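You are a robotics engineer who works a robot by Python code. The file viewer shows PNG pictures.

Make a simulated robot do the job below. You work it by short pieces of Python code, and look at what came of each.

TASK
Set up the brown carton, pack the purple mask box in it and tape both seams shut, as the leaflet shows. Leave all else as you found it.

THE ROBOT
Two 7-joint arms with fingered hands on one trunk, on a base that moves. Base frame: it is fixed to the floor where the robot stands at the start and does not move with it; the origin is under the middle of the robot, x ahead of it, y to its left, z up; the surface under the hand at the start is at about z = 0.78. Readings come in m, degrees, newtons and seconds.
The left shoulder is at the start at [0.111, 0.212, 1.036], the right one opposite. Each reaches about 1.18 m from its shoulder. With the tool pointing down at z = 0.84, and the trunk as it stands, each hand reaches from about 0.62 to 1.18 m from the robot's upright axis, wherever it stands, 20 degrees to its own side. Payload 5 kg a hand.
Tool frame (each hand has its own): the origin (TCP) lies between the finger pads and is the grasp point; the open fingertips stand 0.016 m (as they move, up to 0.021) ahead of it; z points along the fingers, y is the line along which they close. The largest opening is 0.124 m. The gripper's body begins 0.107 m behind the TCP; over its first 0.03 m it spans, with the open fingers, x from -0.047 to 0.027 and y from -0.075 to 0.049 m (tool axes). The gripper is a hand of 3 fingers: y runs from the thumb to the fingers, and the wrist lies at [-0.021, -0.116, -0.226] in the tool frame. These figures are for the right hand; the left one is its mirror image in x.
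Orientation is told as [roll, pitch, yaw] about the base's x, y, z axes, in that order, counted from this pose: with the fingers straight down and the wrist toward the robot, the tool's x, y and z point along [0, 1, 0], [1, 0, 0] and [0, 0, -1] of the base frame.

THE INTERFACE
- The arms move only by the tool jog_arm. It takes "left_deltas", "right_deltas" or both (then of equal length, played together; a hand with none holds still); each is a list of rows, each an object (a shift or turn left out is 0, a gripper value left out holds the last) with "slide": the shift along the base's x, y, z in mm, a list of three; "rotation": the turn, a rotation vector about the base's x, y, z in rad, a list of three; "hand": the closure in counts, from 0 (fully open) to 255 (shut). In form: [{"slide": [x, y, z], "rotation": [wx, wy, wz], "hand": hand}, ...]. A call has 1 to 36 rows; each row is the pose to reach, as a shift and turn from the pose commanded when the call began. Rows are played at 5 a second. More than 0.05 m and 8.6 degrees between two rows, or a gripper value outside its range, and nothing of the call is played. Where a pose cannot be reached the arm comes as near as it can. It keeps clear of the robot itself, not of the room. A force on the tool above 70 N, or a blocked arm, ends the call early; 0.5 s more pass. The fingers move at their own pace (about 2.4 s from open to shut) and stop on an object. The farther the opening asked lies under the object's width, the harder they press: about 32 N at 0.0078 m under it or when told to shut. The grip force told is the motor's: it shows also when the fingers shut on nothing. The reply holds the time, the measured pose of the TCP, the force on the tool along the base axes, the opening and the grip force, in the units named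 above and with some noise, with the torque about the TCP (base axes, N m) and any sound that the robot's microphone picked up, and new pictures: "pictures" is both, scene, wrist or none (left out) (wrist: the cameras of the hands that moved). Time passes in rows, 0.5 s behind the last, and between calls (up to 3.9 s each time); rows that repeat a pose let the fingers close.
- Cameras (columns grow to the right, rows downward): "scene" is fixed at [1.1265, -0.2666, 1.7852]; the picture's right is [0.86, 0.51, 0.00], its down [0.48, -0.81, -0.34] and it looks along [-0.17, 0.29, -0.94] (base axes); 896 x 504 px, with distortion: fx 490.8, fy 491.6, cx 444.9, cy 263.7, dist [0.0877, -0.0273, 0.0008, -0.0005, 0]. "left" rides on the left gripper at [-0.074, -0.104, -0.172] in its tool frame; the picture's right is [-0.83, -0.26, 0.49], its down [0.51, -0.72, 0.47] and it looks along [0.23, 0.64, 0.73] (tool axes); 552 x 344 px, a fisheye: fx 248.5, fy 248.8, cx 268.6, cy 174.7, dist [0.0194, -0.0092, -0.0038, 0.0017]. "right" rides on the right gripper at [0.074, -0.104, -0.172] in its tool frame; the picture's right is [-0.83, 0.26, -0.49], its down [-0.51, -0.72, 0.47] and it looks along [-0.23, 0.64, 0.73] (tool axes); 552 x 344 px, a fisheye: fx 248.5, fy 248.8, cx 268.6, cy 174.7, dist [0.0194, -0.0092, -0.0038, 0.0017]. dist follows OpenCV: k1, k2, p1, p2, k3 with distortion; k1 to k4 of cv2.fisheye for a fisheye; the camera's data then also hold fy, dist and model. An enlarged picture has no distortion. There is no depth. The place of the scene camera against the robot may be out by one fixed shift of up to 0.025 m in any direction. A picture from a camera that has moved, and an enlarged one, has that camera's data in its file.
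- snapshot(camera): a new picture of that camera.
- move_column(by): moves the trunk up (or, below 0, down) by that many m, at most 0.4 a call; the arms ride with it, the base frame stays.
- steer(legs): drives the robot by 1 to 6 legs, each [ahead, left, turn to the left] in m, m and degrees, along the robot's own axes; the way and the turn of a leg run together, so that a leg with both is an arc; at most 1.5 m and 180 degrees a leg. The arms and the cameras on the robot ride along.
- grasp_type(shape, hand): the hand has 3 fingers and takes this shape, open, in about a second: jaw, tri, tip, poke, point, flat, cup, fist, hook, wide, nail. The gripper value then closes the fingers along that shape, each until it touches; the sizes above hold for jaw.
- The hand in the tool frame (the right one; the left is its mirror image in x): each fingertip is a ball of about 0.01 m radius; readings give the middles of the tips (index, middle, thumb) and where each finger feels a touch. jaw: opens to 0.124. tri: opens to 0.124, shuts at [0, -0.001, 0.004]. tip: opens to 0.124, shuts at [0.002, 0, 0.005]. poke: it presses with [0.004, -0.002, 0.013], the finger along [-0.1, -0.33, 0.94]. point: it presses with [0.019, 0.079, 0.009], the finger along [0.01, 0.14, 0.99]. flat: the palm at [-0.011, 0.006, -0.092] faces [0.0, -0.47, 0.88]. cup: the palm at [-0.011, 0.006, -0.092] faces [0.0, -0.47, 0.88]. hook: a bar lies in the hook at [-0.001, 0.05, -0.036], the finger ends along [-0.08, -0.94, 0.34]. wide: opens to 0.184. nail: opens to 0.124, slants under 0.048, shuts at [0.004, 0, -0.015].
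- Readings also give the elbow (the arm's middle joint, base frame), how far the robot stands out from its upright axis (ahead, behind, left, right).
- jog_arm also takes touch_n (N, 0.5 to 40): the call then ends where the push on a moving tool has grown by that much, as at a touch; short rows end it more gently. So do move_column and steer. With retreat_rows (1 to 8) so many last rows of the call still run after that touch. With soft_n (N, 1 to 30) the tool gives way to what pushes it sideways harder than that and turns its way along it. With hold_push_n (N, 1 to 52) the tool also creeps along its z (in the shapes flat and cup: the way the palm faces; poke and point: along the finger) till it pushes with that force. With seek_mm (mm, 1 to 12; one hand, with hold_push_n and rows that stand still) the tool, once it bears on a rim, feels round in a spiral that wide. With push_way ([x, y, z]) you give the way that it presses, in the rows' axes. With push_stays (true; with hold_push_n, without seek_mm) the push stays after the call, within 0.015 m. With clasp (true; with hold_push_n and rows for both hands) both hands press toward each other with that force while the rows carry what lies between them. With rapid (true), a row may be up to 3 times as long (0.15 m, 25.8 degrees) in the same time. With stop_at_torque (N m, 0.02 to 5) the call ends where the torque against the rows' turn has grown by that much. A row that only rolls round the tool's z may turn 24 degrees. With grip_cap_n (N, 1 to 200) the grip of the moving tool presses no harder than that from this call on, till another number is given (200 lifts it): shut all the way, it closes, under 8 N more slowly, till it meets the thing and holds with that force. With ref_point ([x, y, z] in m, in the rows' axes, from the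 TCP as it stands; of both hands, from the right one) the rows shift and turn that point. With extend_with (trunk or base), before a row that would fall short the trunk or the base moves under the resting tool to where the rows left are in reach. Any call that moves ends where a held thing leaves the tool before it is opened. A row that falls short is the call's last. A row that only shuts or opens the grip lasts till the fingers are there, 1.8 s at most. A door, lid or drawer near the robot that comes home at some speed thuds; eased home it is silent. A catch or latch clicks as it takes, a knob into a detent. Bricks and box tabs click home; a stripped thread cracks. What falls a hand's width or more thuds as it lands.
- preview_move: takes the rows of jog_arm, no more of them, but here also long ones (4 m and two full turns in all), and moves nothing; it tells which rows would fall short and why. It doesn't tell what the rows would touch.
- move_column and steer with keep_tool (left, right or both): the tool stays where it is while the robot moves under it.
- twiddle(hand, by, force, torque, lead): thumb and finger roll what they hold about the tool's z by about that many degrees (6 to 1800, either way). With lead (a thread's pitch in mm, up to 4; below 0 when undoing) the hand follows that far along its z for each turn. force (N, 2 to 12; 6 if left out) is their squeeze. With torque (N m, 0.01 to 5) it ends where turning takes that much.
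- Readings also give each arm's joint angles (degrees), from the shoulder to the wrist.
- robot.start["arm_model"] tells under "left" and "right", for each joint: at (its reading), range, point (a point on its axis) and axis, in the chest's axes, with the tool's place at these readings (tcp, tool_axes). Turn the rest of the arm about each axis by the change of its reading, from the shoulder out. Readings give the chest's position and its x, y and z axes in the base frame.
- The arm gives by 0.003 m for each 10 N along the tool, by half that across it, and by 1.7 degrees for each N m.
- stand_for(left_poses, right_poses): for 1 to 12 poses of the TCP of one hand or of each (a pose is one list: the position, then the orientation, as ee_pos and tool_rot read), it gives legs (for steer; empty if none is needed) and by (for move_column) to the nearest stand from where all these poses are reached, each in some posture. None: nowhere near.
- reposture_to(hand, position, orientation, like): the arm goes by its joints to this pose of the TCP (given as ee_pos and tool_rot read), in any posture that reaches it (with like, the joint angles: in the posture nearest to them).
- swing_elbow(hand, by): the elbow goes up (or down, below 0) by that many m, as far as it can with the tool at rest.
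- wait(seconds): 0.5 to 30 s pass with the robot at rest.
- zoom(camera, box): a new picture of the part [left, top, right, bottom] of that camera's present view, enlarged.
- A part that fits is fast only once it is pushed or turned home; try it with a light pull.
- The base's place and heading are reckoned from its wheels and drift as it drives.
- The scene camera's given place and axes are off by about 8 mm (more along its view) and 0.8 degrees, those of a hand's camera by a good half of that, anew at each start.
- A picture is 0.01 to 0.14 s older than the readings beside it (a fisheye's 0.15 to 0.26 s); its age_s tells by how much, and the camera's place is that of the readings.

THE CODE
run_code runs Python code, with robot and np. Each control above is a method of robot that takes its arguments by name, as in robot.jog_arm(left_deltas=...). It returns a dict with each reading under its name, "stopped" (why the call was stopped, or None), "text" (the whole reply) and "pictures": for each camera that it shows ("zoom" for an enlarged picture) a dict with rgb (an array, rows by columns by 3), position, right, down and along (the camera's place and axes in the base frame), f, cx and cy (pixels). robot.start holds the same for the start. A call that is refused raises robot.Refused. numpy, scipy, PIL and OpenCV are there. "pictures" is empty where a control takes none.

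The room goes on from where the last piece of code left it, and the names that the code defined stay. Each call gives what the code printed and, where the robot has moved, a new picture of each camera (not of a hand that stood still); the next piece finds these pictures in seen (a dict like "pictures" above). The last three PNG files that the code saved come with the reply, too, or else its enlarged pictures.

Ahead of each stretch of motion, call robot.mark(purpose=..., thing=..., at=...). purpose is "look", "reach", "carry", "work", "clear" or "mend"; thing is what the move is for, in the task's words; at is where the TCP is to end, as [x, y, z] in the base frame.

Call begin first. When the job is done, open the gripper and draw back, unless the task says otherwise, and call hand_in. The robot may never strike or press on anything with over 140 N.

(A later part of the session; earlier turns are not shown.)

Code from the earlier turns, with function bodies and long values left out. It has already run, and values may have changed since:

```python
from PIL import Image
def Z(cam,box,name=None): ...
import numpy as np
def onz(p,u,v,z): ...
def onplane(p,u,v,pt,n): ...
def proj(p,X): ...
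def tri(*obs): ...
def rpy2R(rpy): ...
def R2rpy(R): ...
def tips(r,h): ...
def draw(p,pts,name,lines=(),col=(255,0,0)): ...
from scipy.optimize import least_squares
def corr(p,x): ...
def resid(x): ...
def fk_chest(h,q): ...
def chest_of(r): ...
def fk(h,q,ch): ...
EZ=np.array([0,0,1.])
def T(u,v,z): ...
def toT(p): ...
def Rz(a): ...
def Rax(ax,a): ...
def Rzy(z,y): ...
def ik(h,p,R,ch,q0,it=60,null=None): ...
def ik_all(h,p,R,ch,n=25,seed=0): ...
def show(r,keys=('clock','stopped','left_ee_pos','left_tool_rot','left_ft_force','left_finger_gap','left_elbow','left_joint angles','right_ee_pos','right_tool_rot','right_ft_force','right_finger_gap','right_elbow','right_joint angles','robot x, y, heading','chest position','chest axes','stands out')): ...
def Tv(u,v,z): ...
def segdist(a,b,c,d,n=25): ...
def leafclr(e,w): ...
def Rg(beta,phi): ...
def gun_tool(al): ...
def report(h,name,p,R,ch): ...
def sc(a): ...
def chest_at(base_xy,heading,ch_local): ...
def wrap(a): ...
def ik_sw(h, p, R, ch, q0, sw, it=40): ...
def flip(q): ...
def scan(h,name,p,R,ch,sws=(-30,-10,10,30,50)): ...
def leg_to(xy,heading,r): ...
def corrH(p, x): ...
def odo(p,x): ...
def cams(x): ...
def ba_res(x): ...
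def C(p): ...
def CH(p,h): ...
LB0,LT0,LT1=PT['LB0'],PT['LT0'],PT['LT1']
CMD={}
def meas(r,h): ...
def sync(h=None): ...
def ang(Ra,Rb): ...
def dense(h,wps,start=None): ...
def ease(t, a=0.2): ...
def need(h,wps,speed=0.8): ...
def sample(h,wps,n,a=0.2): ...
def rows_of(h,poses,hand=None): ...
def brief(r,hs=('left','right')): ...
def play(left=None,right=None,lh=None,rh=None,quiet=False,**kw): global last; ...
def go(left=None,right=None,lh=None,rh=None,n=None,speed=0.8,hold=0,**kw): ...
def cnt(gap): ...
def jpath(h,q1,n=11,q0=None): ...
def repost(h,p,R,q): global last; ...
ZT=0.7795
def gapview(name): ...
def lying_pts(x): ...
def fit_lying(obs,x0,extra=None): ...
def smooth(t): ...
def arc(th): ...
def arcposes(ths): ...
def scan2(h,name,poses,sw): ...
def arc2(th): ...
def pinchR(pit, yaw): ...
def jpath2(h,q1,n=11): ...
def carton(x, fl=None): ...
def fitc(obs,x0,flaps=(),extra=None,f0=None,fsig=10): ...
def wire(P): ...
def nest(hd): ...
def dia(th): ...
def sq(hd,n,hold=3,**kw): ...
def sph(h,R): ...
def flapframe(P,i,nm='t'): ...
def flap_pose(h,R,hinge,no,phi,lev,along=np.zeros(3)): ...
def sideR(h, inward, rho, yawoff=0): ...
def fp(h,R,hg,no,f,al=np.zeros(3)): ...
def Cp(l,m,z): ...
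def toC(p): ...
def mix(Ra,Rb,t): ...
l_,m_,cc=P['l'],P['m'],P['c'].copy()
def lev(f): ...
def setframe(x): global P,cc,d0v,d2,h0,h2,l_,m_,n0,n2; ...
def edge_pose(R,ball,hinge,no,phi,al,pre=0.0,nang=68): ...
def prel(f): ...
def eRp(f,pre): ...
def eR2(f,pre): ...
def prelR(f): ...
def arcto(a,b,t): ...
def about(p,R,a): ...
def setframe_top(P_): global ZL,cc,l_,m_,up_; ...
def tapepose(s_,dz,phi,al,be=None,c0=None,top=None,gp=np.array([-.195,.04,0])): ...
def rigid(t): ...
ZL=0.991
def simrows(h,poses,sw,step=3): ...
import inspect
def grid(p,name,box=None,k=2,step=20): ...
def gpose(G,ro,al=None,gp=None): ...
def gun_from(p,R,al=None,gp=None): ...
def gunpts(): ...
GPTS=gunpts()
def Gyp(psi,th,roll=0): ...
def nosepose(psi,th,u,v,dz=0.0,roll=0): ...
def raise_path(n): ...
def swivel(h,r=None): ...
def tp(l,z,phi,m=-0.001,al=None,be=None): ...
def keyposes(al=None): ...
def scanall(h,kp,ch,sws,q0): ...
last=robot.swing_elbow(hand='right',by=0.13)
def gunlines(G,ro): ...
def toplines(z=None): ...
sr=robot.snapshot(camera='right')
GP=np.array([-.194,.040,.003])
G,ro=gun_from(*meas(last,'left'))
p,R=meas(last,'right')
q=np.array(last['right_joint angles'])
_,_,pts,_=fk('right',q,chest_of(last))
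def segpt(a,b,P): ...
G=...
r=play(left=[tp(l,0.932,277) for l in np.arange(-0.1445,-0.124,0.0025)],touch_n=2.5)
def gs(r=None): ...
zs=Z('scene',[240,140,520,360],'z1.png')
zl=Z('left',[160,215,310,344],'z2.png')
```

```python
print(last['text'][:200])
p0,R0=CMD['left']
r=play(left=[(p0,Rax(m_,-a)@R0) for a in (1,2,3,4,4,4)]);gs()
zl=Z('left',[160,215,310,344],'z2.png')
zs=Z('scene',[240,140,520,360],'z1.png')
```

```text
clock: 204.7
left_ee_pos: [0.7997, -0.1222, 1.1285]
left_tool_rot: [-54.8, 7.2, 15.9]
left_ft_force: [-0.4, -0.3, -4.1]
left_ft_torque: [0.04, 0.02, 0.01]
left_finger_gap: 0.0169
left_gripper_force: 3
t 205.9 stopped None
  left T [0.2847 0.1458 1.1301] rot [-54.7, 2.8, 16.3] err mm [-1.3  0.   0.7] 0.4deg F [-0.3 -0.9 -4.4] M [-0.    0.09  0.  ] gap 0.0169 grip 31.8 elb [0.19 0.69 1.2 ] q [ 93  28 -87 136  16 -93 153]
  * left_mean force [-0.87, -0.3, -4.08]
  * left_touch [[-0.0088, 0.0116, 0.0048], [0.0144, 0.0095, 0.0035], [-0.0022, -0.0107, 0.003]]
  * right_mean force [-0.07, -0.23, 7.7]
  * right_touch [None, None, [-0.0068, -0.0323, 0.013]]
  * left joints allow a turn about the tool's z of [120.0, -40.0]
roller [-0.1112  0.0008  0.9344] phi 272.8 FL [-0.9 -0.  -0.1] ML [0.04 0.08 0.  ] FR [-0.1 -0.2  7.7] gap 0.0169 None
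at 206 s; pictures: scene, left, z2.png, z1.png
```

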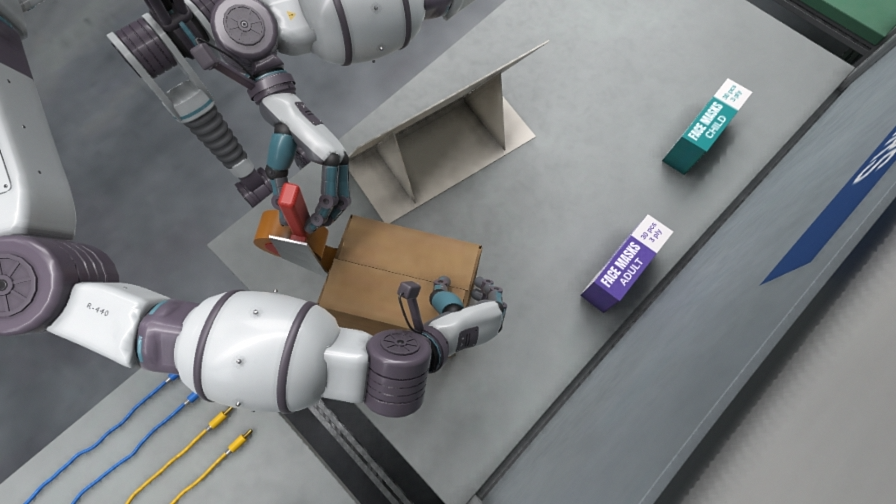

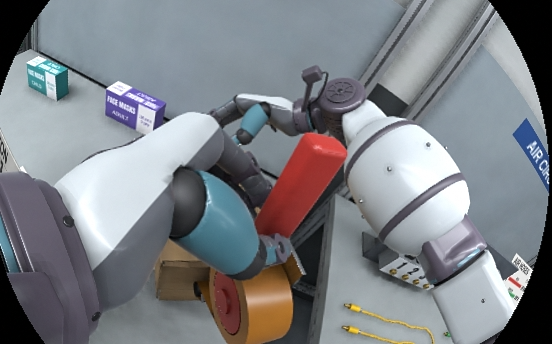

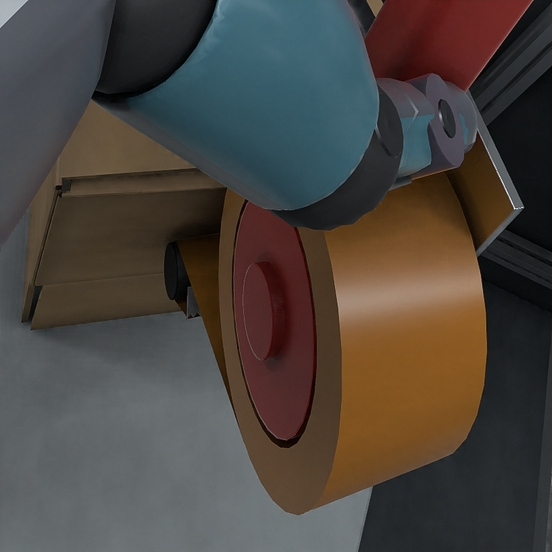

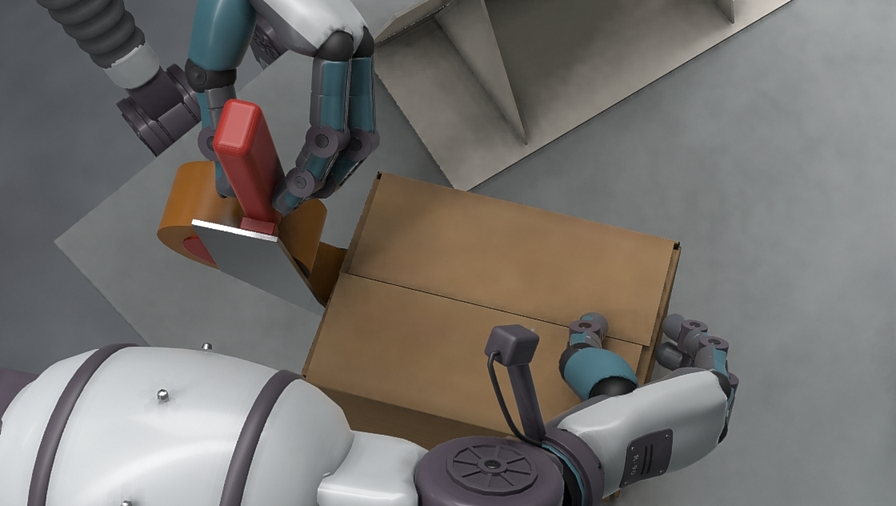

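```python
robot.mark(purpose='mend',thing='tape gun (grip too soft, ease off the wall)',at=[float(x) for x in tp(-.158,.975,277)[0]])
r=go(left=[tp(-0.146,0.934,277),tp(-0.158,0.975,277)],n=6,hold=2);gs()
zl=Z('left',[160,215,310,344],'z2.png')
```

```text
t 208.0 stopped None
  left T [0.2565 0.1285 1.1717] rot [-54.6, 7.0, 16.2] err mm [-0.6 -0.3 -0.7] 0.4deg F [ 0.9  0.5 -3.5] M [ 0.03 -0.11 -0.03] gap 0.0169 grip 32.1 elb [0.21 0.66 1.22] q [ 94  24 -82 138  24 -98 155]
  * left_mean force [-0.01, -0.41, -4.09]
  * left_touch [[-0.0077, 0.0126, 0.0035], [0.0167, 0.0114, 0.0045], [0.0001, -0.0104, 0.003]]
  * right_mean force [-0.54, 0.28, 7.18]
  * right_touch [None, None, [-0.0073, -0.0325, 0.0134]]
  * left joints allow a turn about the tool's z of [360.0, -30.0]
roller [-0.1587  0.0004  0.9743] phi 277.0 FL [-0.1 -0.4 -0.1] ML [-0.03 -0.11 -0.03] FR [-0.4  0.4  7.2] gap 0.0169 None
at 208 s; pictures: scene, left, z2.png
```

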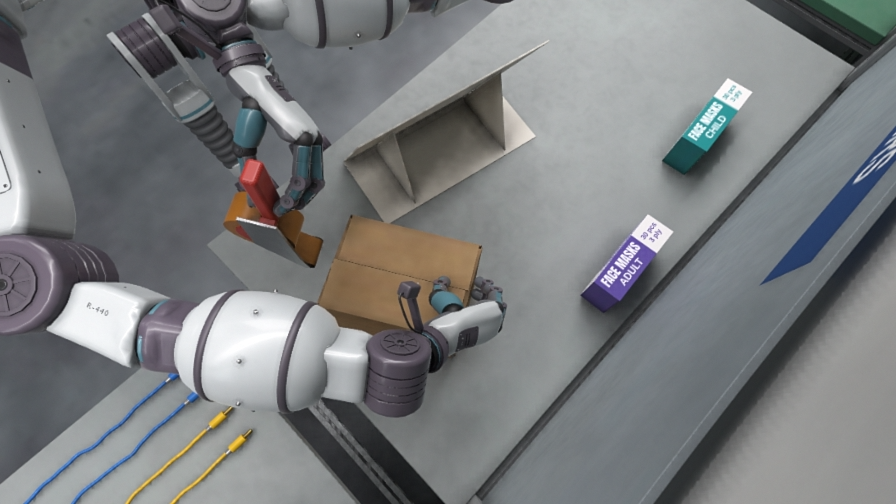

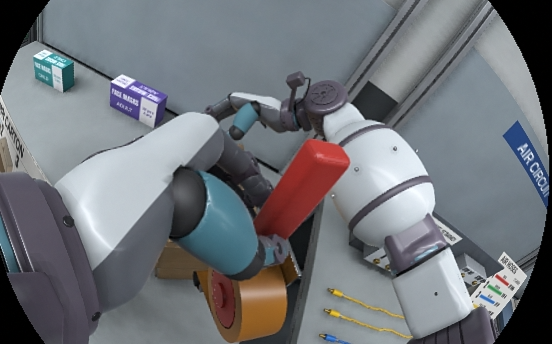

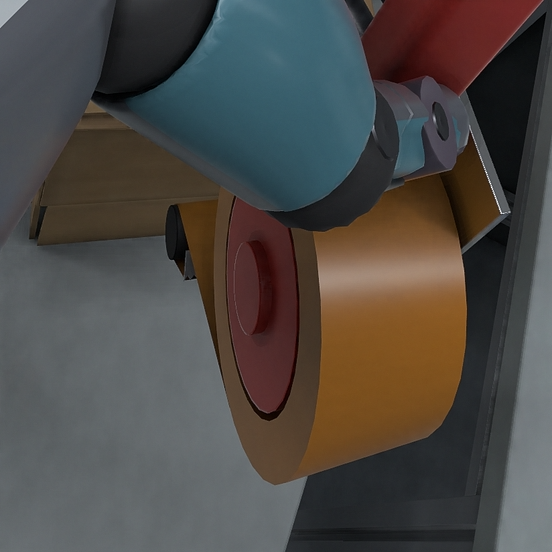

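```python
AL=34.3;GAM=-2.6
def gpose(G,ro,al=None,gp=None):
    al=AL if al is None else al;gp=GP if gp is None else gp
    return ro+G@gp,G@Rz(GAM)@gun_tool(al)
def gun_from(p,R,al=None,gp=None):
    al=AL if al is None else al;gp=GP if gp is None else gp
    G=R@(Rz(GAM)@gun_tool(al)).T;return G,p-G@gp
def lay_path(n):
    out=[]
    for s in ease(np.arange(0,n+1)/n,0.2):
        th=66*(1-s);psi=-2+55*(1-s)
        out.append(nosepose(psi,th,0.51-0.04*(1-s),1.014-0.05*(1-s),dz=0.0005+0.003*(1-s)**3))
    return out
LP=lay_path(14)
print(max(ang(a[1],b[1]) for a,b in zip(LP,LP[1:])),LP[-1][0],R2rpy(LP[-1][1]))
W=[gpose(Gyp(106.1,90,8),Cp(-0.145,0.008,1.028)),gpose(Gyp(106.1,90,8),Cp(-0.08,0.05,1.04)),gpose(Gyp(103,90,8),T(0.42,0.48,1.03)),gpose(Gyp(85,84,4),T(0.46,0.78,0.93)),LP[0]]
n=need('left',W,0.95);print(n);P=sample('left',W,n,0.12)
pv=robot.preview_move(left_deltas=rows_of('left',P));print(pv['text'])
```

```text
7.669394769547398 [1.0402 0.7117 0.812 ] [ 34.3   0.  -94.6]
29
every row is in reach
left fingertips at the last pose, as now bent (base frame): [[1.111, 0.572, 0.987], [1.124, 0.587, 0.974], [1.088, 0.599, 0.982]]
at 208 s; pictures: scene
```

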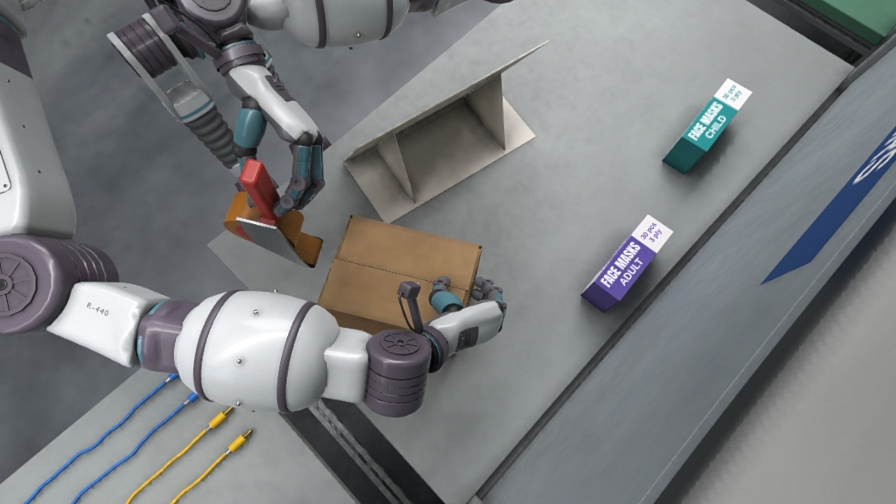

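```python
def gunclr(P):
    for i,(p,R) in enumerate(P):
        G,ro=gun_from(p,R);X=np.array([toT(x) for x in ro+GPTS@G.T])
        def bx(lo,hi):
            d=np.maximum(np.maximum(np.array(lo)-X,X-np.array(hi)),0);return np.linalg.norm(d,axis=1).min()
        XC=np.array([toC(x) for x in ro+GPTS@G.T]);d=np.maximum(np.maximum(np.array([-.123,-.088,.78])-XC,XC-np.array([.123,.088,ZL])),0)
        yield i,round(X[:,2].min()-ZT,3),round(bx([.64,.48,.78],[.72,.68,.877]),3),round(bx([.56,.85,.78],[.64,1.06,.88]),3),round(np.linalg.norm(d,axis=1).min(),3),round(segpt(LT0,LT1,ro+GPTS@G.T),3)
A=np.array(list(gunclr(P)));print(A[:,1:].min(0))
assert A[:,1].min()>0.001 and A[:,2:].min()>0.008
robot.mark(purpose='mend',thing='tape gun (lay it down to grip it anew)',at=[float(x) for x in LP[-1][0]])
r=play(left=P)
r=play(left=LP[1:]+[LP[-1]]*2)
zs=Z('scene',[570,0,730,120],'z1.png')
zl=Z('left',[170,110,390,344],'z2.png')
```

```text
[0.004 0.177 0.07  0.028 0.068]
t 214.2 stopped None
  left T [0.403  0.9101 0.983 ] rot [-31.4, -2.6, -37.8] err mm [-0.7  1.  -1.2] 0.4deg F [ 1.2  0.1 -5.3] M [-0.12 -0.07  0.  ] gap 0.0171 grip 31.9 elb [-0.07  0.95  1.24] q [ 78  72 -68  59 136 -69 -42]
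  * left_touch [[-0.0072, 0.0113, 0.0045], [0.0161, 0.0122, 0.0037], [-0.0004, -0.0099, 0.0029]]
  * right_touch [None, None, [-0.0067, -0.0317, 0.0135]]
  * left joints allow a turn about the tool's z of [40.0, -170.0]
t 217.7 stopped None
  left T [0.3104 1.011  0.8121] rot [34.6, 0.7, -94.5] err mm [-1.5 -0.8  0.1] 0.8deg F [-0.1 -1.1  1.2] M [ 0.06 -0.03 -0.04] gap 0.0172 grip 32.0 elb [-0.16  0.97  1.25] q [  54   82  -70   70  159  -46 -150]
  * left_mean force [-0.84, -1.57, 1.23]
  * left_touch [[-0.0079, 0.0126, 0.0034], [0.0159, 0.0115, 0.0041], [0.0002, -0.0102, 0.0025]]
  * right_mean force [0.42, -0.77, 8.91]
  * right_touch [None, None, [-0.007, -0.032, 0.0136]]
  * left joints allow a turn about the tool's z of [100.0, 0.0]
at 218 s; pictures: scene, left, z1.png, z2.png
```

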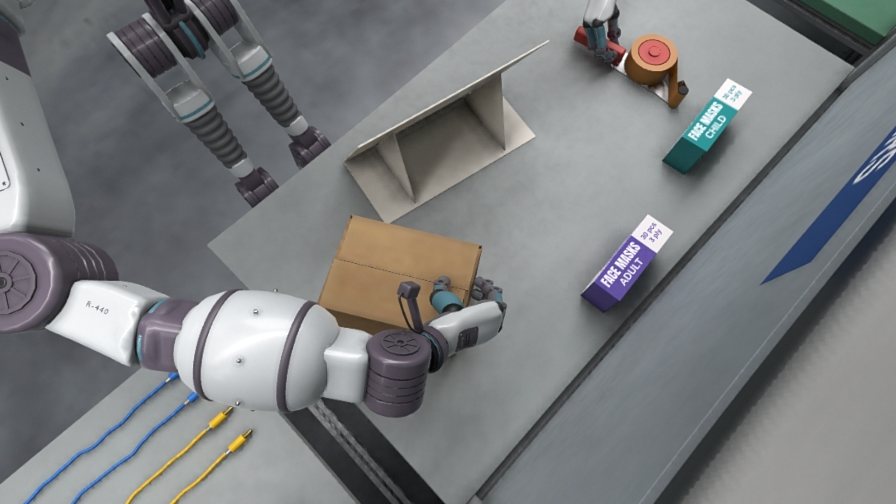

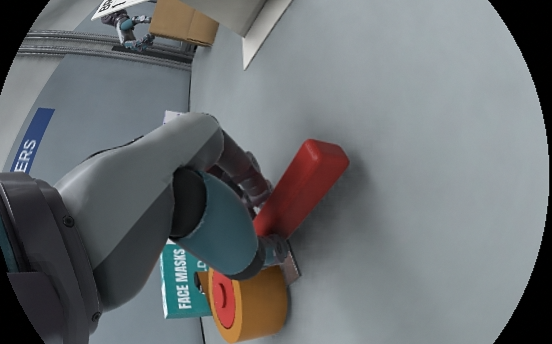

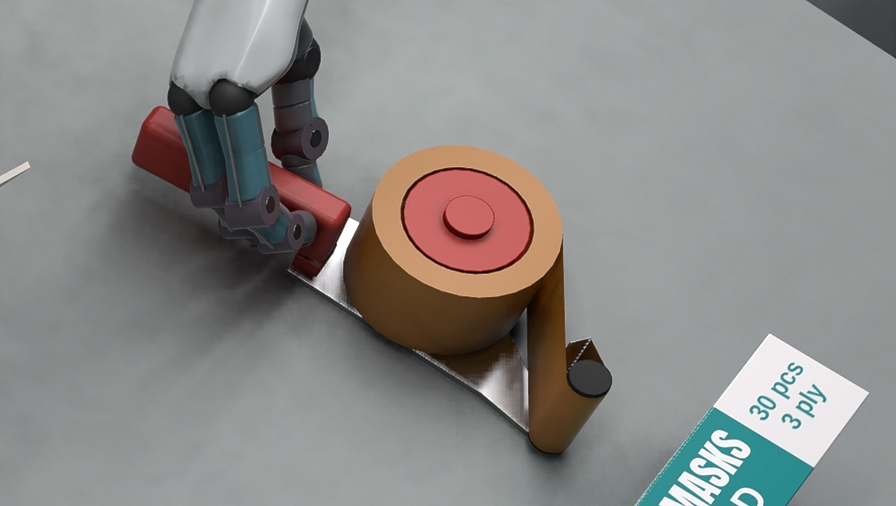

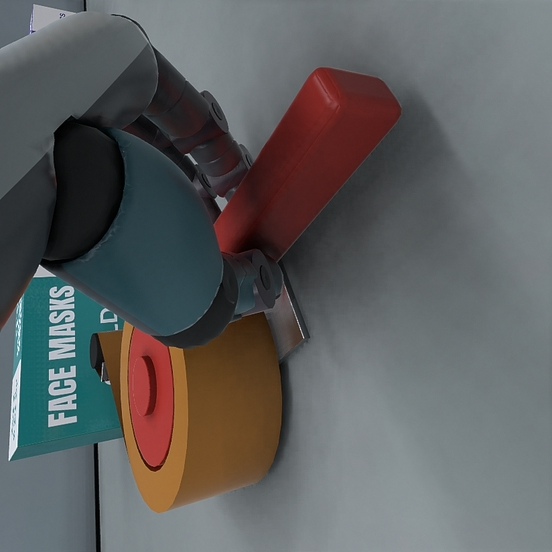

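```python
S1,H1=C(zs),CH(zl,'left')
print('roll',onz(S1,467,220.5,0.8325),'knob',tri((S1,469,214),(H1,143,385)),'roller',tri((S1,590,377),(H1,95,350)),onz(S1,590,377,0.8325))
G,ro=gun_from(*meas(last,'left'));print('model roll',ro+G@[-.103,.062,0],'roller',ro)
rim=np.array([onz(S1,*p,0.8325) for p in[(371,205),(455,145),(563,236),(480,297),(400,264),(535,177)]])
f=least_squares(lambda x:np.hypot(rim[:,0]-x[0],rim[:,1]-x[1])-x[2],[1.13,.73,.054]);print(f.x,f.fun)
sv=(AL,GAM,GP)
GAM=0;GP=np.array([-.1065,.062,.004])
for al in(35,48):
    print('al',al);scanall('left',keyposes(al),chest_of(last),(0,15),[93,28,-87,136,16,-93,153])
    scanall('left',[('pick',gpose(Rz(-2),np.array([1.232,.665,.8085]),al))],chest_of(last),(-10,0,15),last['left_joint angles'])
AL,GAM,GP=sv;print(swivel('left'))
```

```text
roll [1.131  0.7296 0.8325] knob (array([1.1308, 0.7347, 0.8337]), array([0.0012, 0.0012])) roller (array([1.2316, 0.6669, 0.8314]), array([0.0012, 0.0012])) [1.2308 0.6643 0.8325]
model roll [1.1302 0.7303 0.8099] roller [1.2311 0.6649 0.8097]
[1.1308 0.7302 0.0535] [ 0.001  -0.0002  0.0007  0.0001 -0.001  -0.0006]
al 35
 sw 0
    near    [  98   24 -104  135   14  -89  171] flip [-166   89   -9] elb [0.21 0.66 1.24] wr [0.06 0.25 1.18] clr 0.18
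    corner  [103  28 -97 136  25 -86 169] flip [-155   86  -11] elb [0.2  0.69 1.28] wr [0.09 0.26 1.25] clr 0.23
    mid     [105  42 -92 120  50 -57 153] flip [-130   57  -27] elb [0.15 0.79 1.3 ] wr [0.27 0.37 1.28] clr 0.24
    farc    [104  41 -90  86 101 -48 112] flip [-79  48 -68] elb [0.15 0.78 1.3 ] wr [0.48 0.49 1.27] clr 0.24
    far     [ 99  40 -90  82 102 -46 108] flip [-78  46 -72] elb [0.15 0.77 1.26] wr [0.49 0.5  1.21] clr 0.20
    cut     [ 98  43 -92 109  37 -49 144] flip [-143   49  -36] elb [0.14 0.8  1.26] wr [0.34 0.41 1.2 ] clr 0.18
 sw 15
    near    [ 112   20 -116  135   18  -85 -176] flip [-162   85    4] elb [0.23 0.63 1.34] wr [0.07 0.25 1.18] clr 0.20
    corner  [ 117   24 -110  136   28  -79 -178] flip [-152   79    2] elb [0.21 0.66 1.38] wr [0.09 0.26 1.25] clr 0.24
    mid     [ 121   39 -111  120   50  -46  164] flip [-130   46  -16] elb [0.15 0.78 1.4 ] wr [0.27 0.37 1.28] clr 0.24
    farc    [ 117   39 -110   86  115  -38  108] flip [-65  38 -72] elb [0.16 0.77 1.37] wr [0.48 0.49 1.27] clr 0.28
    far     [ 111   38 -109   82  117  -36  103] flip [-63  36 -77] elb [0.16 0.77 1.33] wr [0.49 0.5  1.21] clr 0.23
    cut     [ 113   40 -112  109   35  -42  158] flip [-145   42  -22] elb [0.15 0.78 1.35] wr [0.34 0.41 1.2 ] clr 0.19
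 sw -10
    pick    [  43   64  -28   49  123  -63 -136] flip [-57  63  44] elb [-0.11  0.92  1.13] wr [0.26 1.14 1.01] clr 0.36
 sw 0
    pick    [  49   67  -42   49  134  -59 -139] flip [-46  59  41] elb [-0.1   0.93  1.16] wr [0.26 1.14 1.01] clr 0.36
 sw 15
    pick    [  63   71  -68   49  151  -55 -145] flip [-29  55  35] elb [-0.09  0.94  1.2 ] wr [0.26 1.14 1.01] clr 0.37
al 48
 sw 0
    near    [101  22 -99 132  30 -92 161] flip [-150   92  -19] elb [0.22 0.64 1.26] wr [0.08 0.22 1.22] clr 0.21
    corner  [106  25 -93 132  41 -88 158] flip [-139   88  -22] elb [0.21 0.67 1.3 ] wr [0.11 0.24 1.29] clr 0.26
    mid     [108  39 -90 114  65 -63 137] flip [-115   63  -43] elb [0.16 0.77 1.32] wr [0.3  0.35 1.32] clr 0.27
    farc    [106  36 -90  77 108 -61  98] flip [-72  61 -82] elb [0.17 0.75 1.31] wr [0.53 0.48 1.29] clr 0.26
    far     [101  35 -90  73 109 -59  94] flip [-71  59 -86] elb [0.18 0.74 1.28] wr [0.54 0.49 1.23] clr 0.22
    cut     [102  40 -92 105  51 -57 128] flip [-129   57  -52] elb [0.15 0.77 1.28] wr [0.36 0.39 1.24] clr 0.22
 sw 15
    near    [ 115   19 -111  132   34  -84  173] flip [-146   84   -7] elb [0.23 0.62 1.37] wr [0.09 0.22 1.22] clr 0.22
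    corner  [ 120   23 -106  132   45  -79  168] flip [-135   79  -12] elb [0.21 0.65 1.41] wr [0.11 0.24 1.29] clr 0.27
    mid     [ 123   37 -108  114   69  -51  143] flip [-111   51  -37] elb [0.16 0.76 1.41] wr [0.3  0.35 1.32] clr 0.29
    farc    [ 117   35 -108   77  123  -52   93] flip [-57  52 -87] elb [0.18 0.74 1.38] wr [0.53 0.48 1.29] clr 0.30
    far     [ 112   33 -108   73  123  -50   89] flip [-57  50 -91] elb [0.18 0.73 1.34] wr [0.54 0.49 1.23] clr 0.26
    cut     [ 116   37 -110  105   54  -47  137] flip [-126   47  -43] elb [0.16 0.76 1.37] wr [0.36 0.39 1.24] clr 0.24
 sw -10
    pick    [  31   64  -16   55  131  -54 -149] flip [-49  54  31] elb [-0.15  0.93  1.12] wr [0.22 1.13 0.98] clr 0.36
 sw 0
    pick    [  35   68  -29   55  143  -51 -153] flip [-37  51  27] elb [-0.15  0.94  1.14] wr [0.22 1.13 0.98] clr 0.37
 sw 15
    pick    [  48   73  -55   55  161  -48 -162] flip [-19  48  18] elb [-0.13  0.95  1.19] wr [0.22 1.13 0.98] clr 0.37
26.184711630199693
at 218 s; pictures: none, as the robot has not moved
```

```python
G1=Rz(-1.8);rollc=np.array([1.1308,0.7315,0.8085]);ro1=rollc-G1@[-.103,.062,0]
AL=43.0;GAM=0;GP=np.array([-.1065,.062,.005])
p1,R1=gpose(G1,ro1);p0,R0=CMD['left'];print(p1,R2rpy(R1))
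n=19;P=[]
for i in range(1,n+1):
    sy=smooth((i-3)/8);sx=smooth((i-8)/10)
    d=G1.T@(p1-p0)
    P.append((p0+G1@np.array([d[0]*sx,d[1]*sy,d[2]*sy]),mix(R0,R1,smooth((i-3)/14))))
pv=robot.preview_move(left_deltas=rows_of('left',P,0));print(pv['text'])
```

```text
[1.1273 0.7316 0.8135] [ 43.    0.  -91.8]
every row is in reach
left fingertips at the last pose, as now bent (base frame): [[1.123, 0.714, 0.806], [1.14, 0.713, 0.822], [1.129, 0.75, 0.812]]
at 218 s; pictures: scene
```

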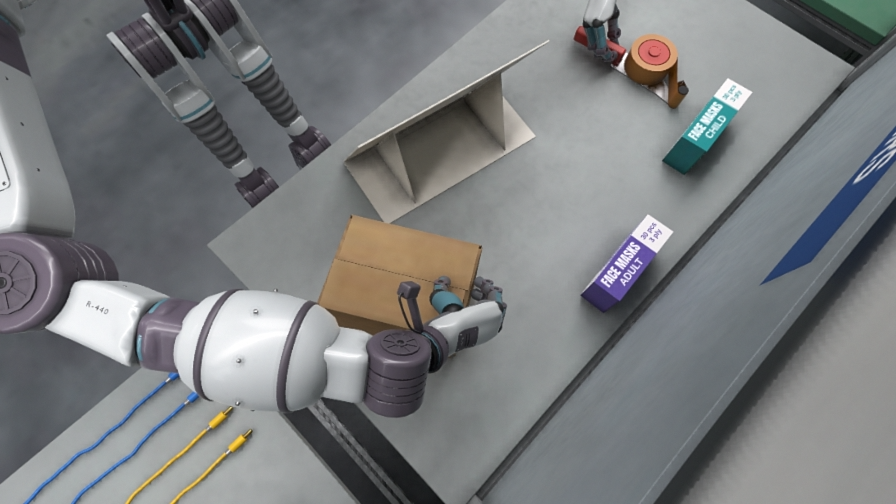

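```python
robot.mark(purpose='reach',thing='tape gun (by its roll)',at=[float(x) for x in p1])
r=play(left=P,lh=0)
print([G1.T@(t-rollc) for t in tips(r,'left')])
zs=Z('scene',[570,0,730,120],'z1.png')
```

```text
t 226.7 stopped None
  left T [0.3914 1.0526 0.8139] rot [43.3, -0.3, -92.0] err mm [ 0.  -0.   0.4] 0.5deg F [0.1 0.2 0.5] M [ 0.01 -0.02  0.01] gap 0.1188 grip 0.0 elb [-0.13  0.94  1.16] q [  42   70  -39   54  144  -53 -149]
  * right_touch [None, None, [-0.0085, -0.0323, 0.0127]]
  * left joints allow a turn about the tool's z of [90.0, -150.0]
[array([-0.0065, -0.0705, -0.0031]), array([ 0.011 , -0.0713,  0.013 ]), array([-0.0015,  0.0723,  0.0034])]
at 227 s; pictures: scene, left, z1.png
```

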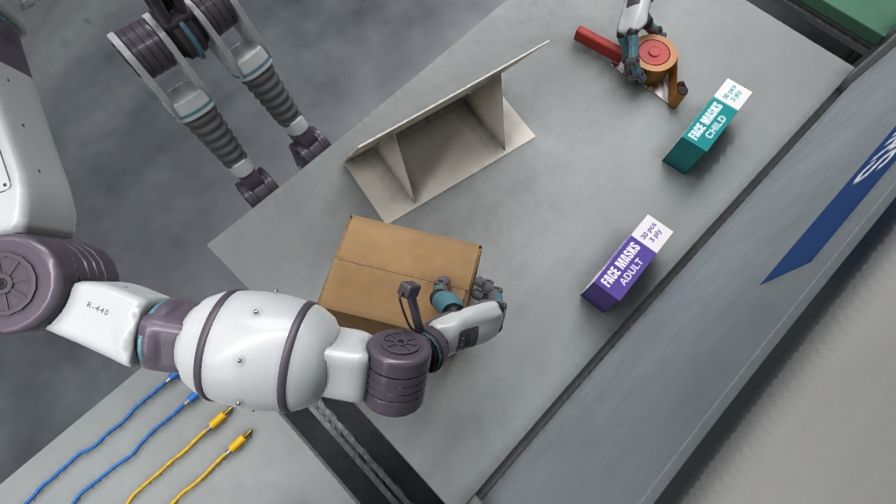

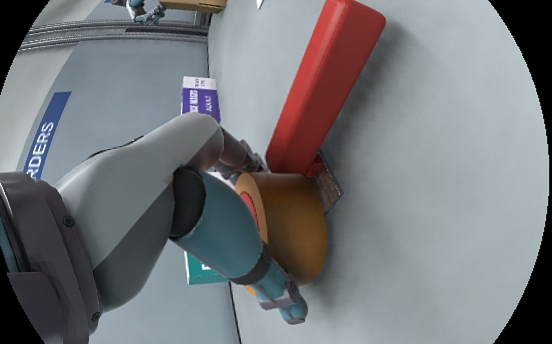

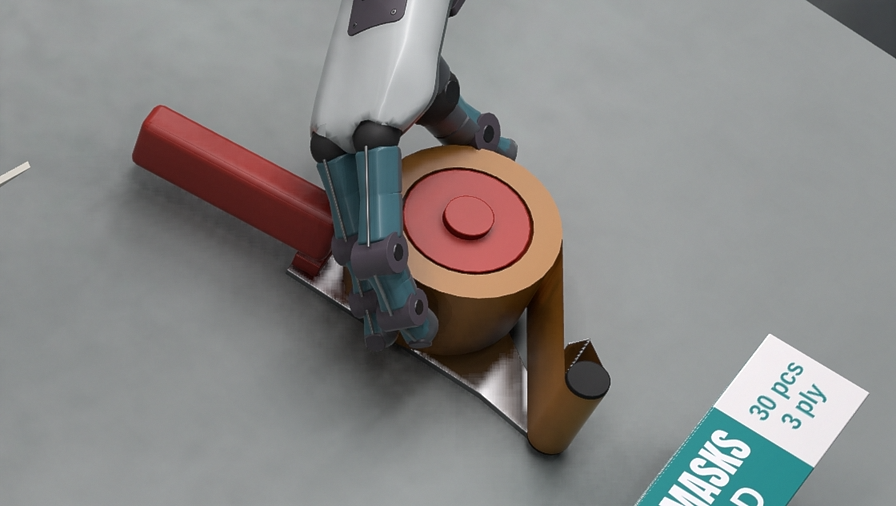

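```python
r=play(left=[CMD['left']]*4,lh=255)
p,R=meas(r,'left')
print([G1.T@(t-rollc) for t in tips(r,'left')]);print([None if t is None else G1.T@(p+R@np.array(t)-rollc) for t in r['left_touch']])
zs=Z('scene',[570,0,730,120],'z1.png')
zl=Z('left',[190,130,380,340],'z2.png')
```

```text
t 228.2 stopped None
  left T [0.391  1.0541 0.8139] rot [43.4, -0.2, -91.8] err mm [-0.4  1.5  0.4] 0.4deg F [-0.2  1.6  0.1] M [ 0.07 -0.04 -0.05] gap 0.1113 grip 31.9 elb [-0.13  0.94  1.16] q [  42   70  -39   54  144  -52 -149]
  * left_mean force [-0.25, -0.13, -0.16]
  * left_touch [[-0.0084, 0.0526, -0.0036], [0.0167, 0.0534, 0.0041], [0.0004, -0.0514, -0.0045]]
  * right_mean force [0.47, 0.27, 7.44]
  * right_touch [None, None, [-0.0082, -0.0323, 0.0135]]
  * left joints allow a turn about the tool's z of [90.0, -150.0]
[array([-0.0053, -0.0596, -0.0047]), array([ 0.0115, -0.0597,  0.0121]), array([-0.    ,  0.0611,  0.0018])]
[array([-0.0121, -0.051 ,  0.0024]), array([ 0.0114, -0.0518,  0.0141]), array([-0.0064,  0.053 ,  0.0088])]
at 228 s; pictures: scene, left, z1.png, z2.png
```

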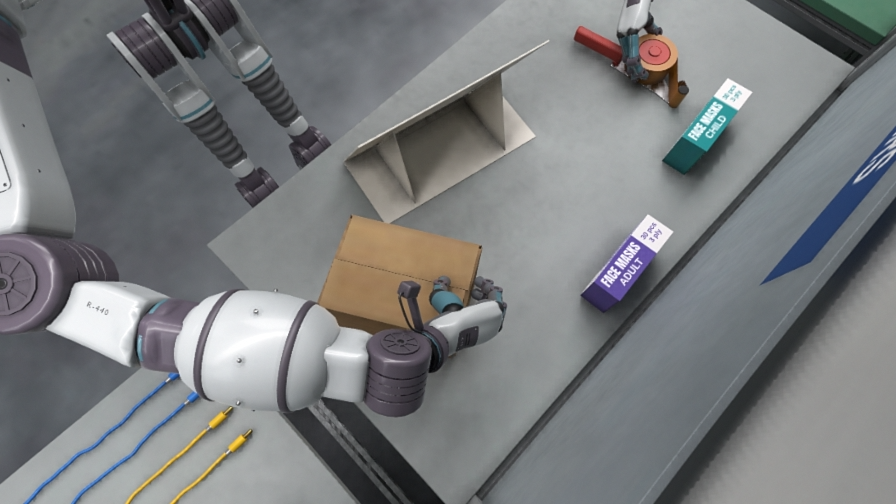

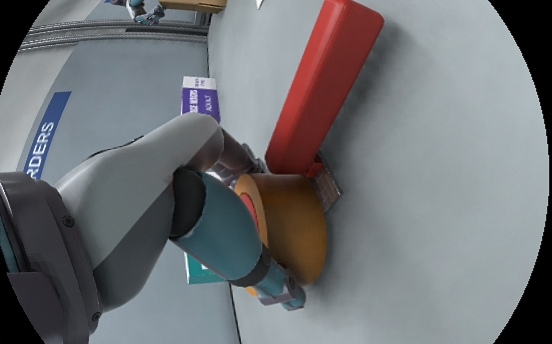

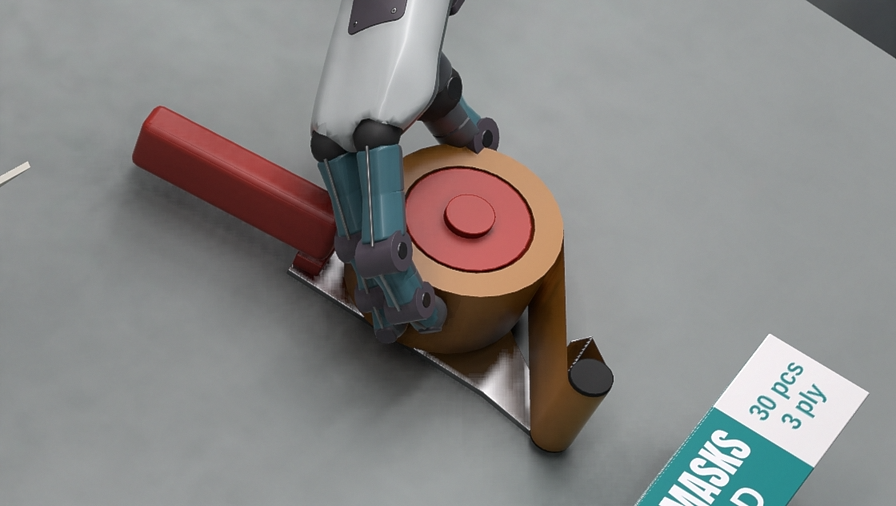

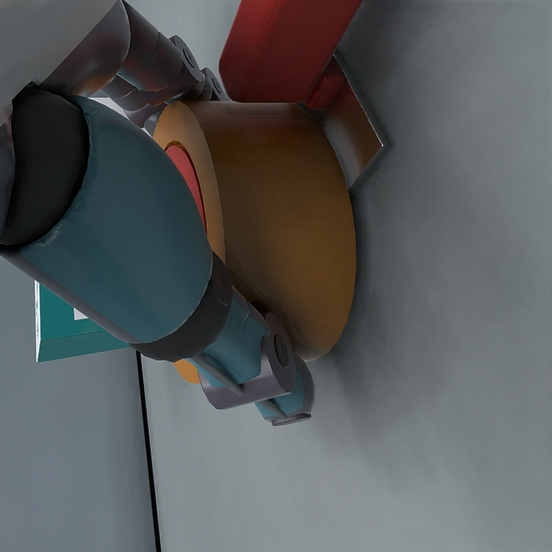

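```python
GRIP2=meas(last,'left');rollc2=rollc+np.array([0.0005,0.0008,0]);ro1=rollc2-G1@[-.103,.062,0]
GP=G1.T@(GRIP2[0]-ro1);print(GP)
CARRY=lambda:[gpose(Gyp(2,4,0),T(0.505,1.012,0.835)),gpose(Gyp(40,45,0),T(0.48,0.96,0.875)),gpose(Gyp(85,82,4),T(0.47,0.76,0.96)),gpose(Gyp(103,90,8),T(0.43,0.48,1.04)),gpose(Gyp(106.1,90,8),Cp(-0.09,0.025,1.04))]
W=CARRY();n=need('left',W,0.92);print(n);P=sample('left',W,n,0.14)
A=np.array(list(gunclr(P)));print(A[:,1:].min(0),A[:6,1])
pv=robot.preview_move(left_deltas=rows_of('left',P));print(pv['text'])
if 'every row' in pv['text'] and A[:,2:].min()>0.02:
    robot.mark(purpose='carry',thing='tape gun',at=[float(x) for x in P[-1][0]])
    r=play(left=P);gs()
    G,ro=gun_from(*meas(last,'left'))
    zs=Z('scene',[260,140,400,280]);draw(C(zs),[],'z1.png',gunlines(G,ro)+toplines())
    zl=Z('left',[160,150,370,344]);draw(CH(zl,'left'),[],'z2.png',gunlines(G,ro)+toplines())
```

```text
[-0.107   0.0628  0.0054]
41
[0.002 0.178 0.039 0.038 0.078] [0.002 0.01  0.022 0.031 0.039 0.046]
Traceback (most recent call last):
  File "code123", line 6, in <module>
    pv=robot.preview_move(left_deltas=rows_of('left',P));print(pv['text'])
Refused: the rows must be a list of 1 to 36 entries
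at 228 s; pictures: none, as the robot has not moved
```

```python
P=sample('left',W,36,0.14)
print(max(ang(a[1],b[1]) for a,b in zip(P,P[1:])),max(np.linalg.norm(a[0]-b[0]) for a,b in zip(P,P[1:])))
pv=robot.preview_move(left_deltas=rows_of('left',P));print(pv['text'])
if 'every row' in pv['text'] and A[:,2:].min()>0.02:
    robot.mark(purpose='carry',thing='tape gun',at=[float(x) for x in P[-1][0]])
    r=play(left=P);gs()
    G,ro=gun_from(*meas(last,'left'))
    zs=Z('scene',[260,140,400,280]);draw(C(zs),[],'z1.png',gunlines(G,ro)+toplines())
    zl=Z('left',[160,150,370,344]);draw(CH(zl,'left'),[],'z2.png',gunlines(G,ro)+toplines())
```

```text
7.281967657519272 0.04558306596239323
every row is in reach
left fingertips at the last pose, as now bent (base frame): [[0.857, -0.086, 1.148], [0.85, -0.07, 1.133], [0.739, -0.113, 1.16]]
t 236.0 stopped None
  left T [0.2737 0.1715 1.1547] rot [-46.8, 7.8, 16.1] err mm [-0.8 -0.4 -0. ] 0.3deg F [ 0.3  0.6 -3.8] M [0.02 0.01 0.04] gap 0.1117 grip 32.2 elb [0.17 0.68 1.13] q [  81   26  -67  137   27 -103  136]
  * left_touch [[-0.0077, 0.0532, -0.0006], [0.0163, 0.0544, 0.0061], [0.0007, -0.0516, -0.003]]
  * right_touch [None, None, [-0.0069, -0.0322, 0.0129]]
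  * left joints allow a turn about the tool's z of [360.0, -40.0]
roller [-0.0905  0.0254  1.0401] phi 277.8 FL [0.5 0.4 0.2] ML [0.02 0.   0.04] FR [ 0.7 -0.5  7.4] gap 0.1117 None
at 236 s; pictures: scene, left, z1.png, z2.png
```

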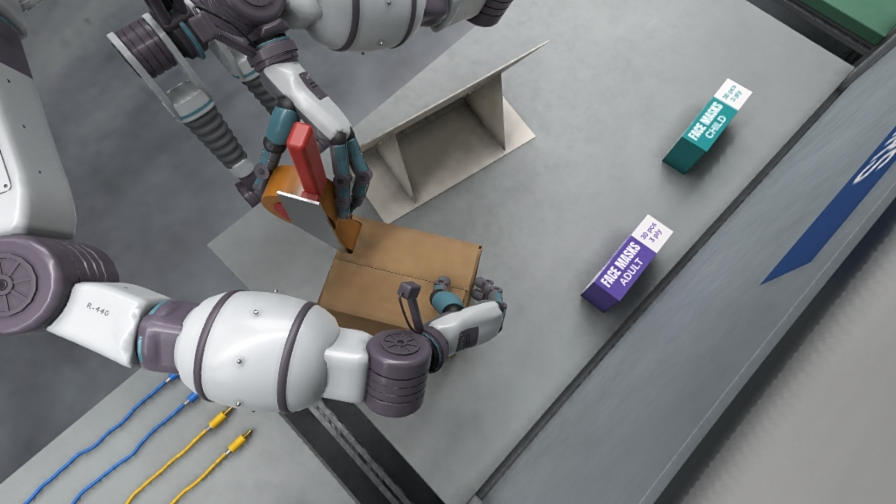

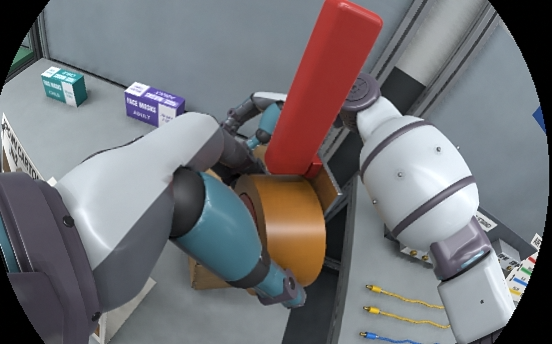

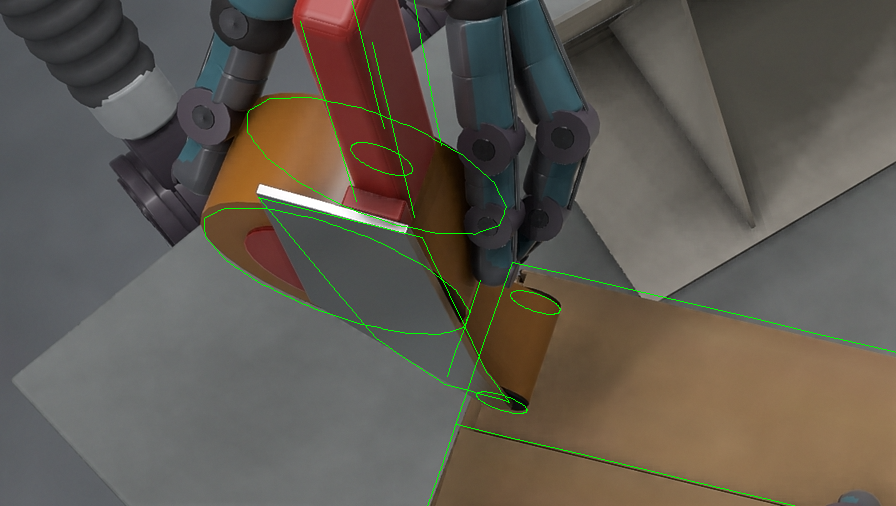

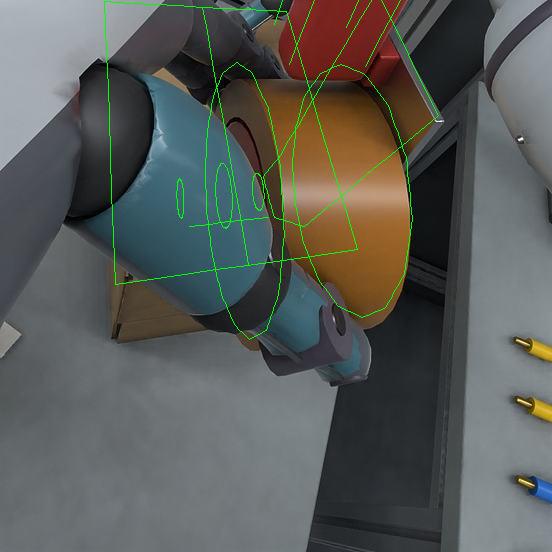

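```python
robot.mark(purpose='reach',thing='bottom seam, near end wall (tape gun)',at=[float(x) for x in tp(-.135,.932,277)[0]])
last=robot.swing_elbow(hand='left',by=0.19);brief(last,['left'])
W=[tp(-0.135,1.025,277,m=0.008),tp(-0.153,0.985,277),tp(-0.145,0.932,277)]
P=sample('left',W,need('left',W));print(robot.preview_move(left_deltas=rows_of('left',P))['text'])
r=play(left=P);gs()
def lclr():
    q=np.array(last['left_joint angles']);p,_,pts,_=fk('left',q,chest_of(last));return leafclr(pts[3],pts[5]),leafclr(pts[1],pts[3]),leafclr(pts[5],p)
print(lclr())
```

```text
t 237.7 stopped None
  left T [0.2733 0.1711 1.1548] rot [-46.9, 7.7, 16.1] err mm [-1.2 -0.8  0.1] 0.3deg F [-0.6  0.9 -4.4] M [-0.02  0.04  0.  ] gap 0.1117 grip 32.8 elb [0.2  0.71 1.32] q [108  31 -92 137  37 -89 158]
  * left_touch [[-0.007, 0.0528, 0.0005], [0.0163, 0.0547, 0.0061], [0.0003, -0.0522, -0.0036]]
  * right_touch [None, None, [-0.0076, -0.0327, 0.0127]]
every row is in reach
left fingertips at the last pose, as now bent (base frame): [[0.809, -0.127, 1.04], [0.802, -0.11, 1.024], [0.691, -0.154, 1.05]]
t 240.2 stopped None
  left T [0.2382 0.1207 1.0482] rot [-46.6, 6.8, 16.0] err mm [-0.3 -0.   2.3] 0.5deg F [ 0.1 -0.5 -4.3] M [-0.03  0.03 -0.01] gap 0.1118 grip 32.1 elb [0.2  0.65 1.18] q [ 91  22 -94 134  19 -96 157]
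  * left_touch [[-0.0072, 0.0527, 0.0002], [0.0158, 0.0548, 0.0056], [-0.0003, -0.0515, -0.0036]]
  * right_touch [None, None, [-0.0068, -0.0313, 0.0129]]
  * left joints allow a turn about the tool's z of [130.0, -40.0]
roller [-0.1449 -0.0002  0.9345] phi 276.8 FL [-0.1 -0.5 -0.3] ML [-0.01  0.04 -0.01] FR [0.2 0.8 8.3] gap 0.1118 None
(np.float64(0.15501827246783856), np.float64(0.15501827246783856), np.float64(0.16916523453497367))
at 240 s; pictures: scene, left
```

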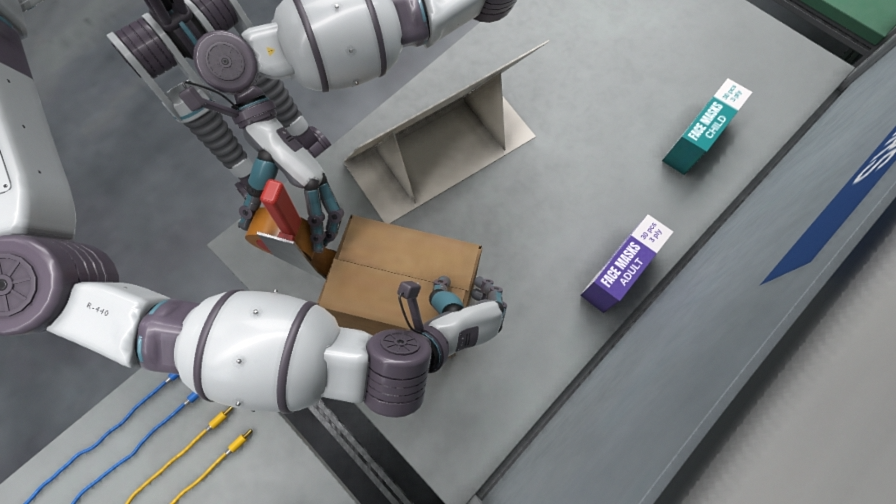

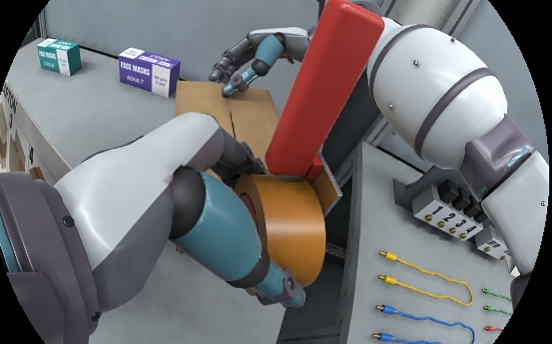

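```python
robot.mark(purpose='work',thing='tape on bottom seam',at=[float(x) for x in tp(-.13,.932,277)[0]])
r=play(left=[tp(l,0.932,277) for l in np.arange(-0.143,-0.118,0.002)],touch_n=4);gs()
zs=Z('scene',[240,140,520,360],'z1.png')
zl=Z('left',[160,150,370,344],'z2.png')
```

```text
t 242.8 stopped stopped in row 10 (left hand): the force on the tool changed by as much as was asked; the commanded pose now lies on the row's line, as far along as the tool got
  left T [0.2507 0.128  1.0465] rot [-46.5, 7.7, 15.8] err mm [0. 0. 0.] 0.9deg F [-1.3 -0.7 -3.6] M [-0.07  0.22  0.  ] gap 0.1117 grip 31.4 elb [0.2  0.66 1.18] q [ 91  24 -93 134  20 -94 155]
  * left_touch [[-0.007, 0.0524, -0.0001], [0.016, 0.0534, 0.0062], [0.0007, -0.0532, -0.0031]]
  * right_touch [None, None, [-0.0086, -0.0303, 0.0115]]
  * left joints allow a turn about the tool's z of [120.0, -40.0]
  * heard rip
  * stopped in row 10 (left hand) the force on the tool changed by as much as was asked; the commanded pose now lies on the row's line, as far along as the tool got
roller [-0.1323 -0.0002  0.932 ] phi 277.7 FL [-1.5  0.   0.4] ML [0.05 0.22 0.  ] FR [0.3 1.7 4.3] gap 0.1117 None
at 243 s; pictures: scene, left, z1.png, z2.png
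```

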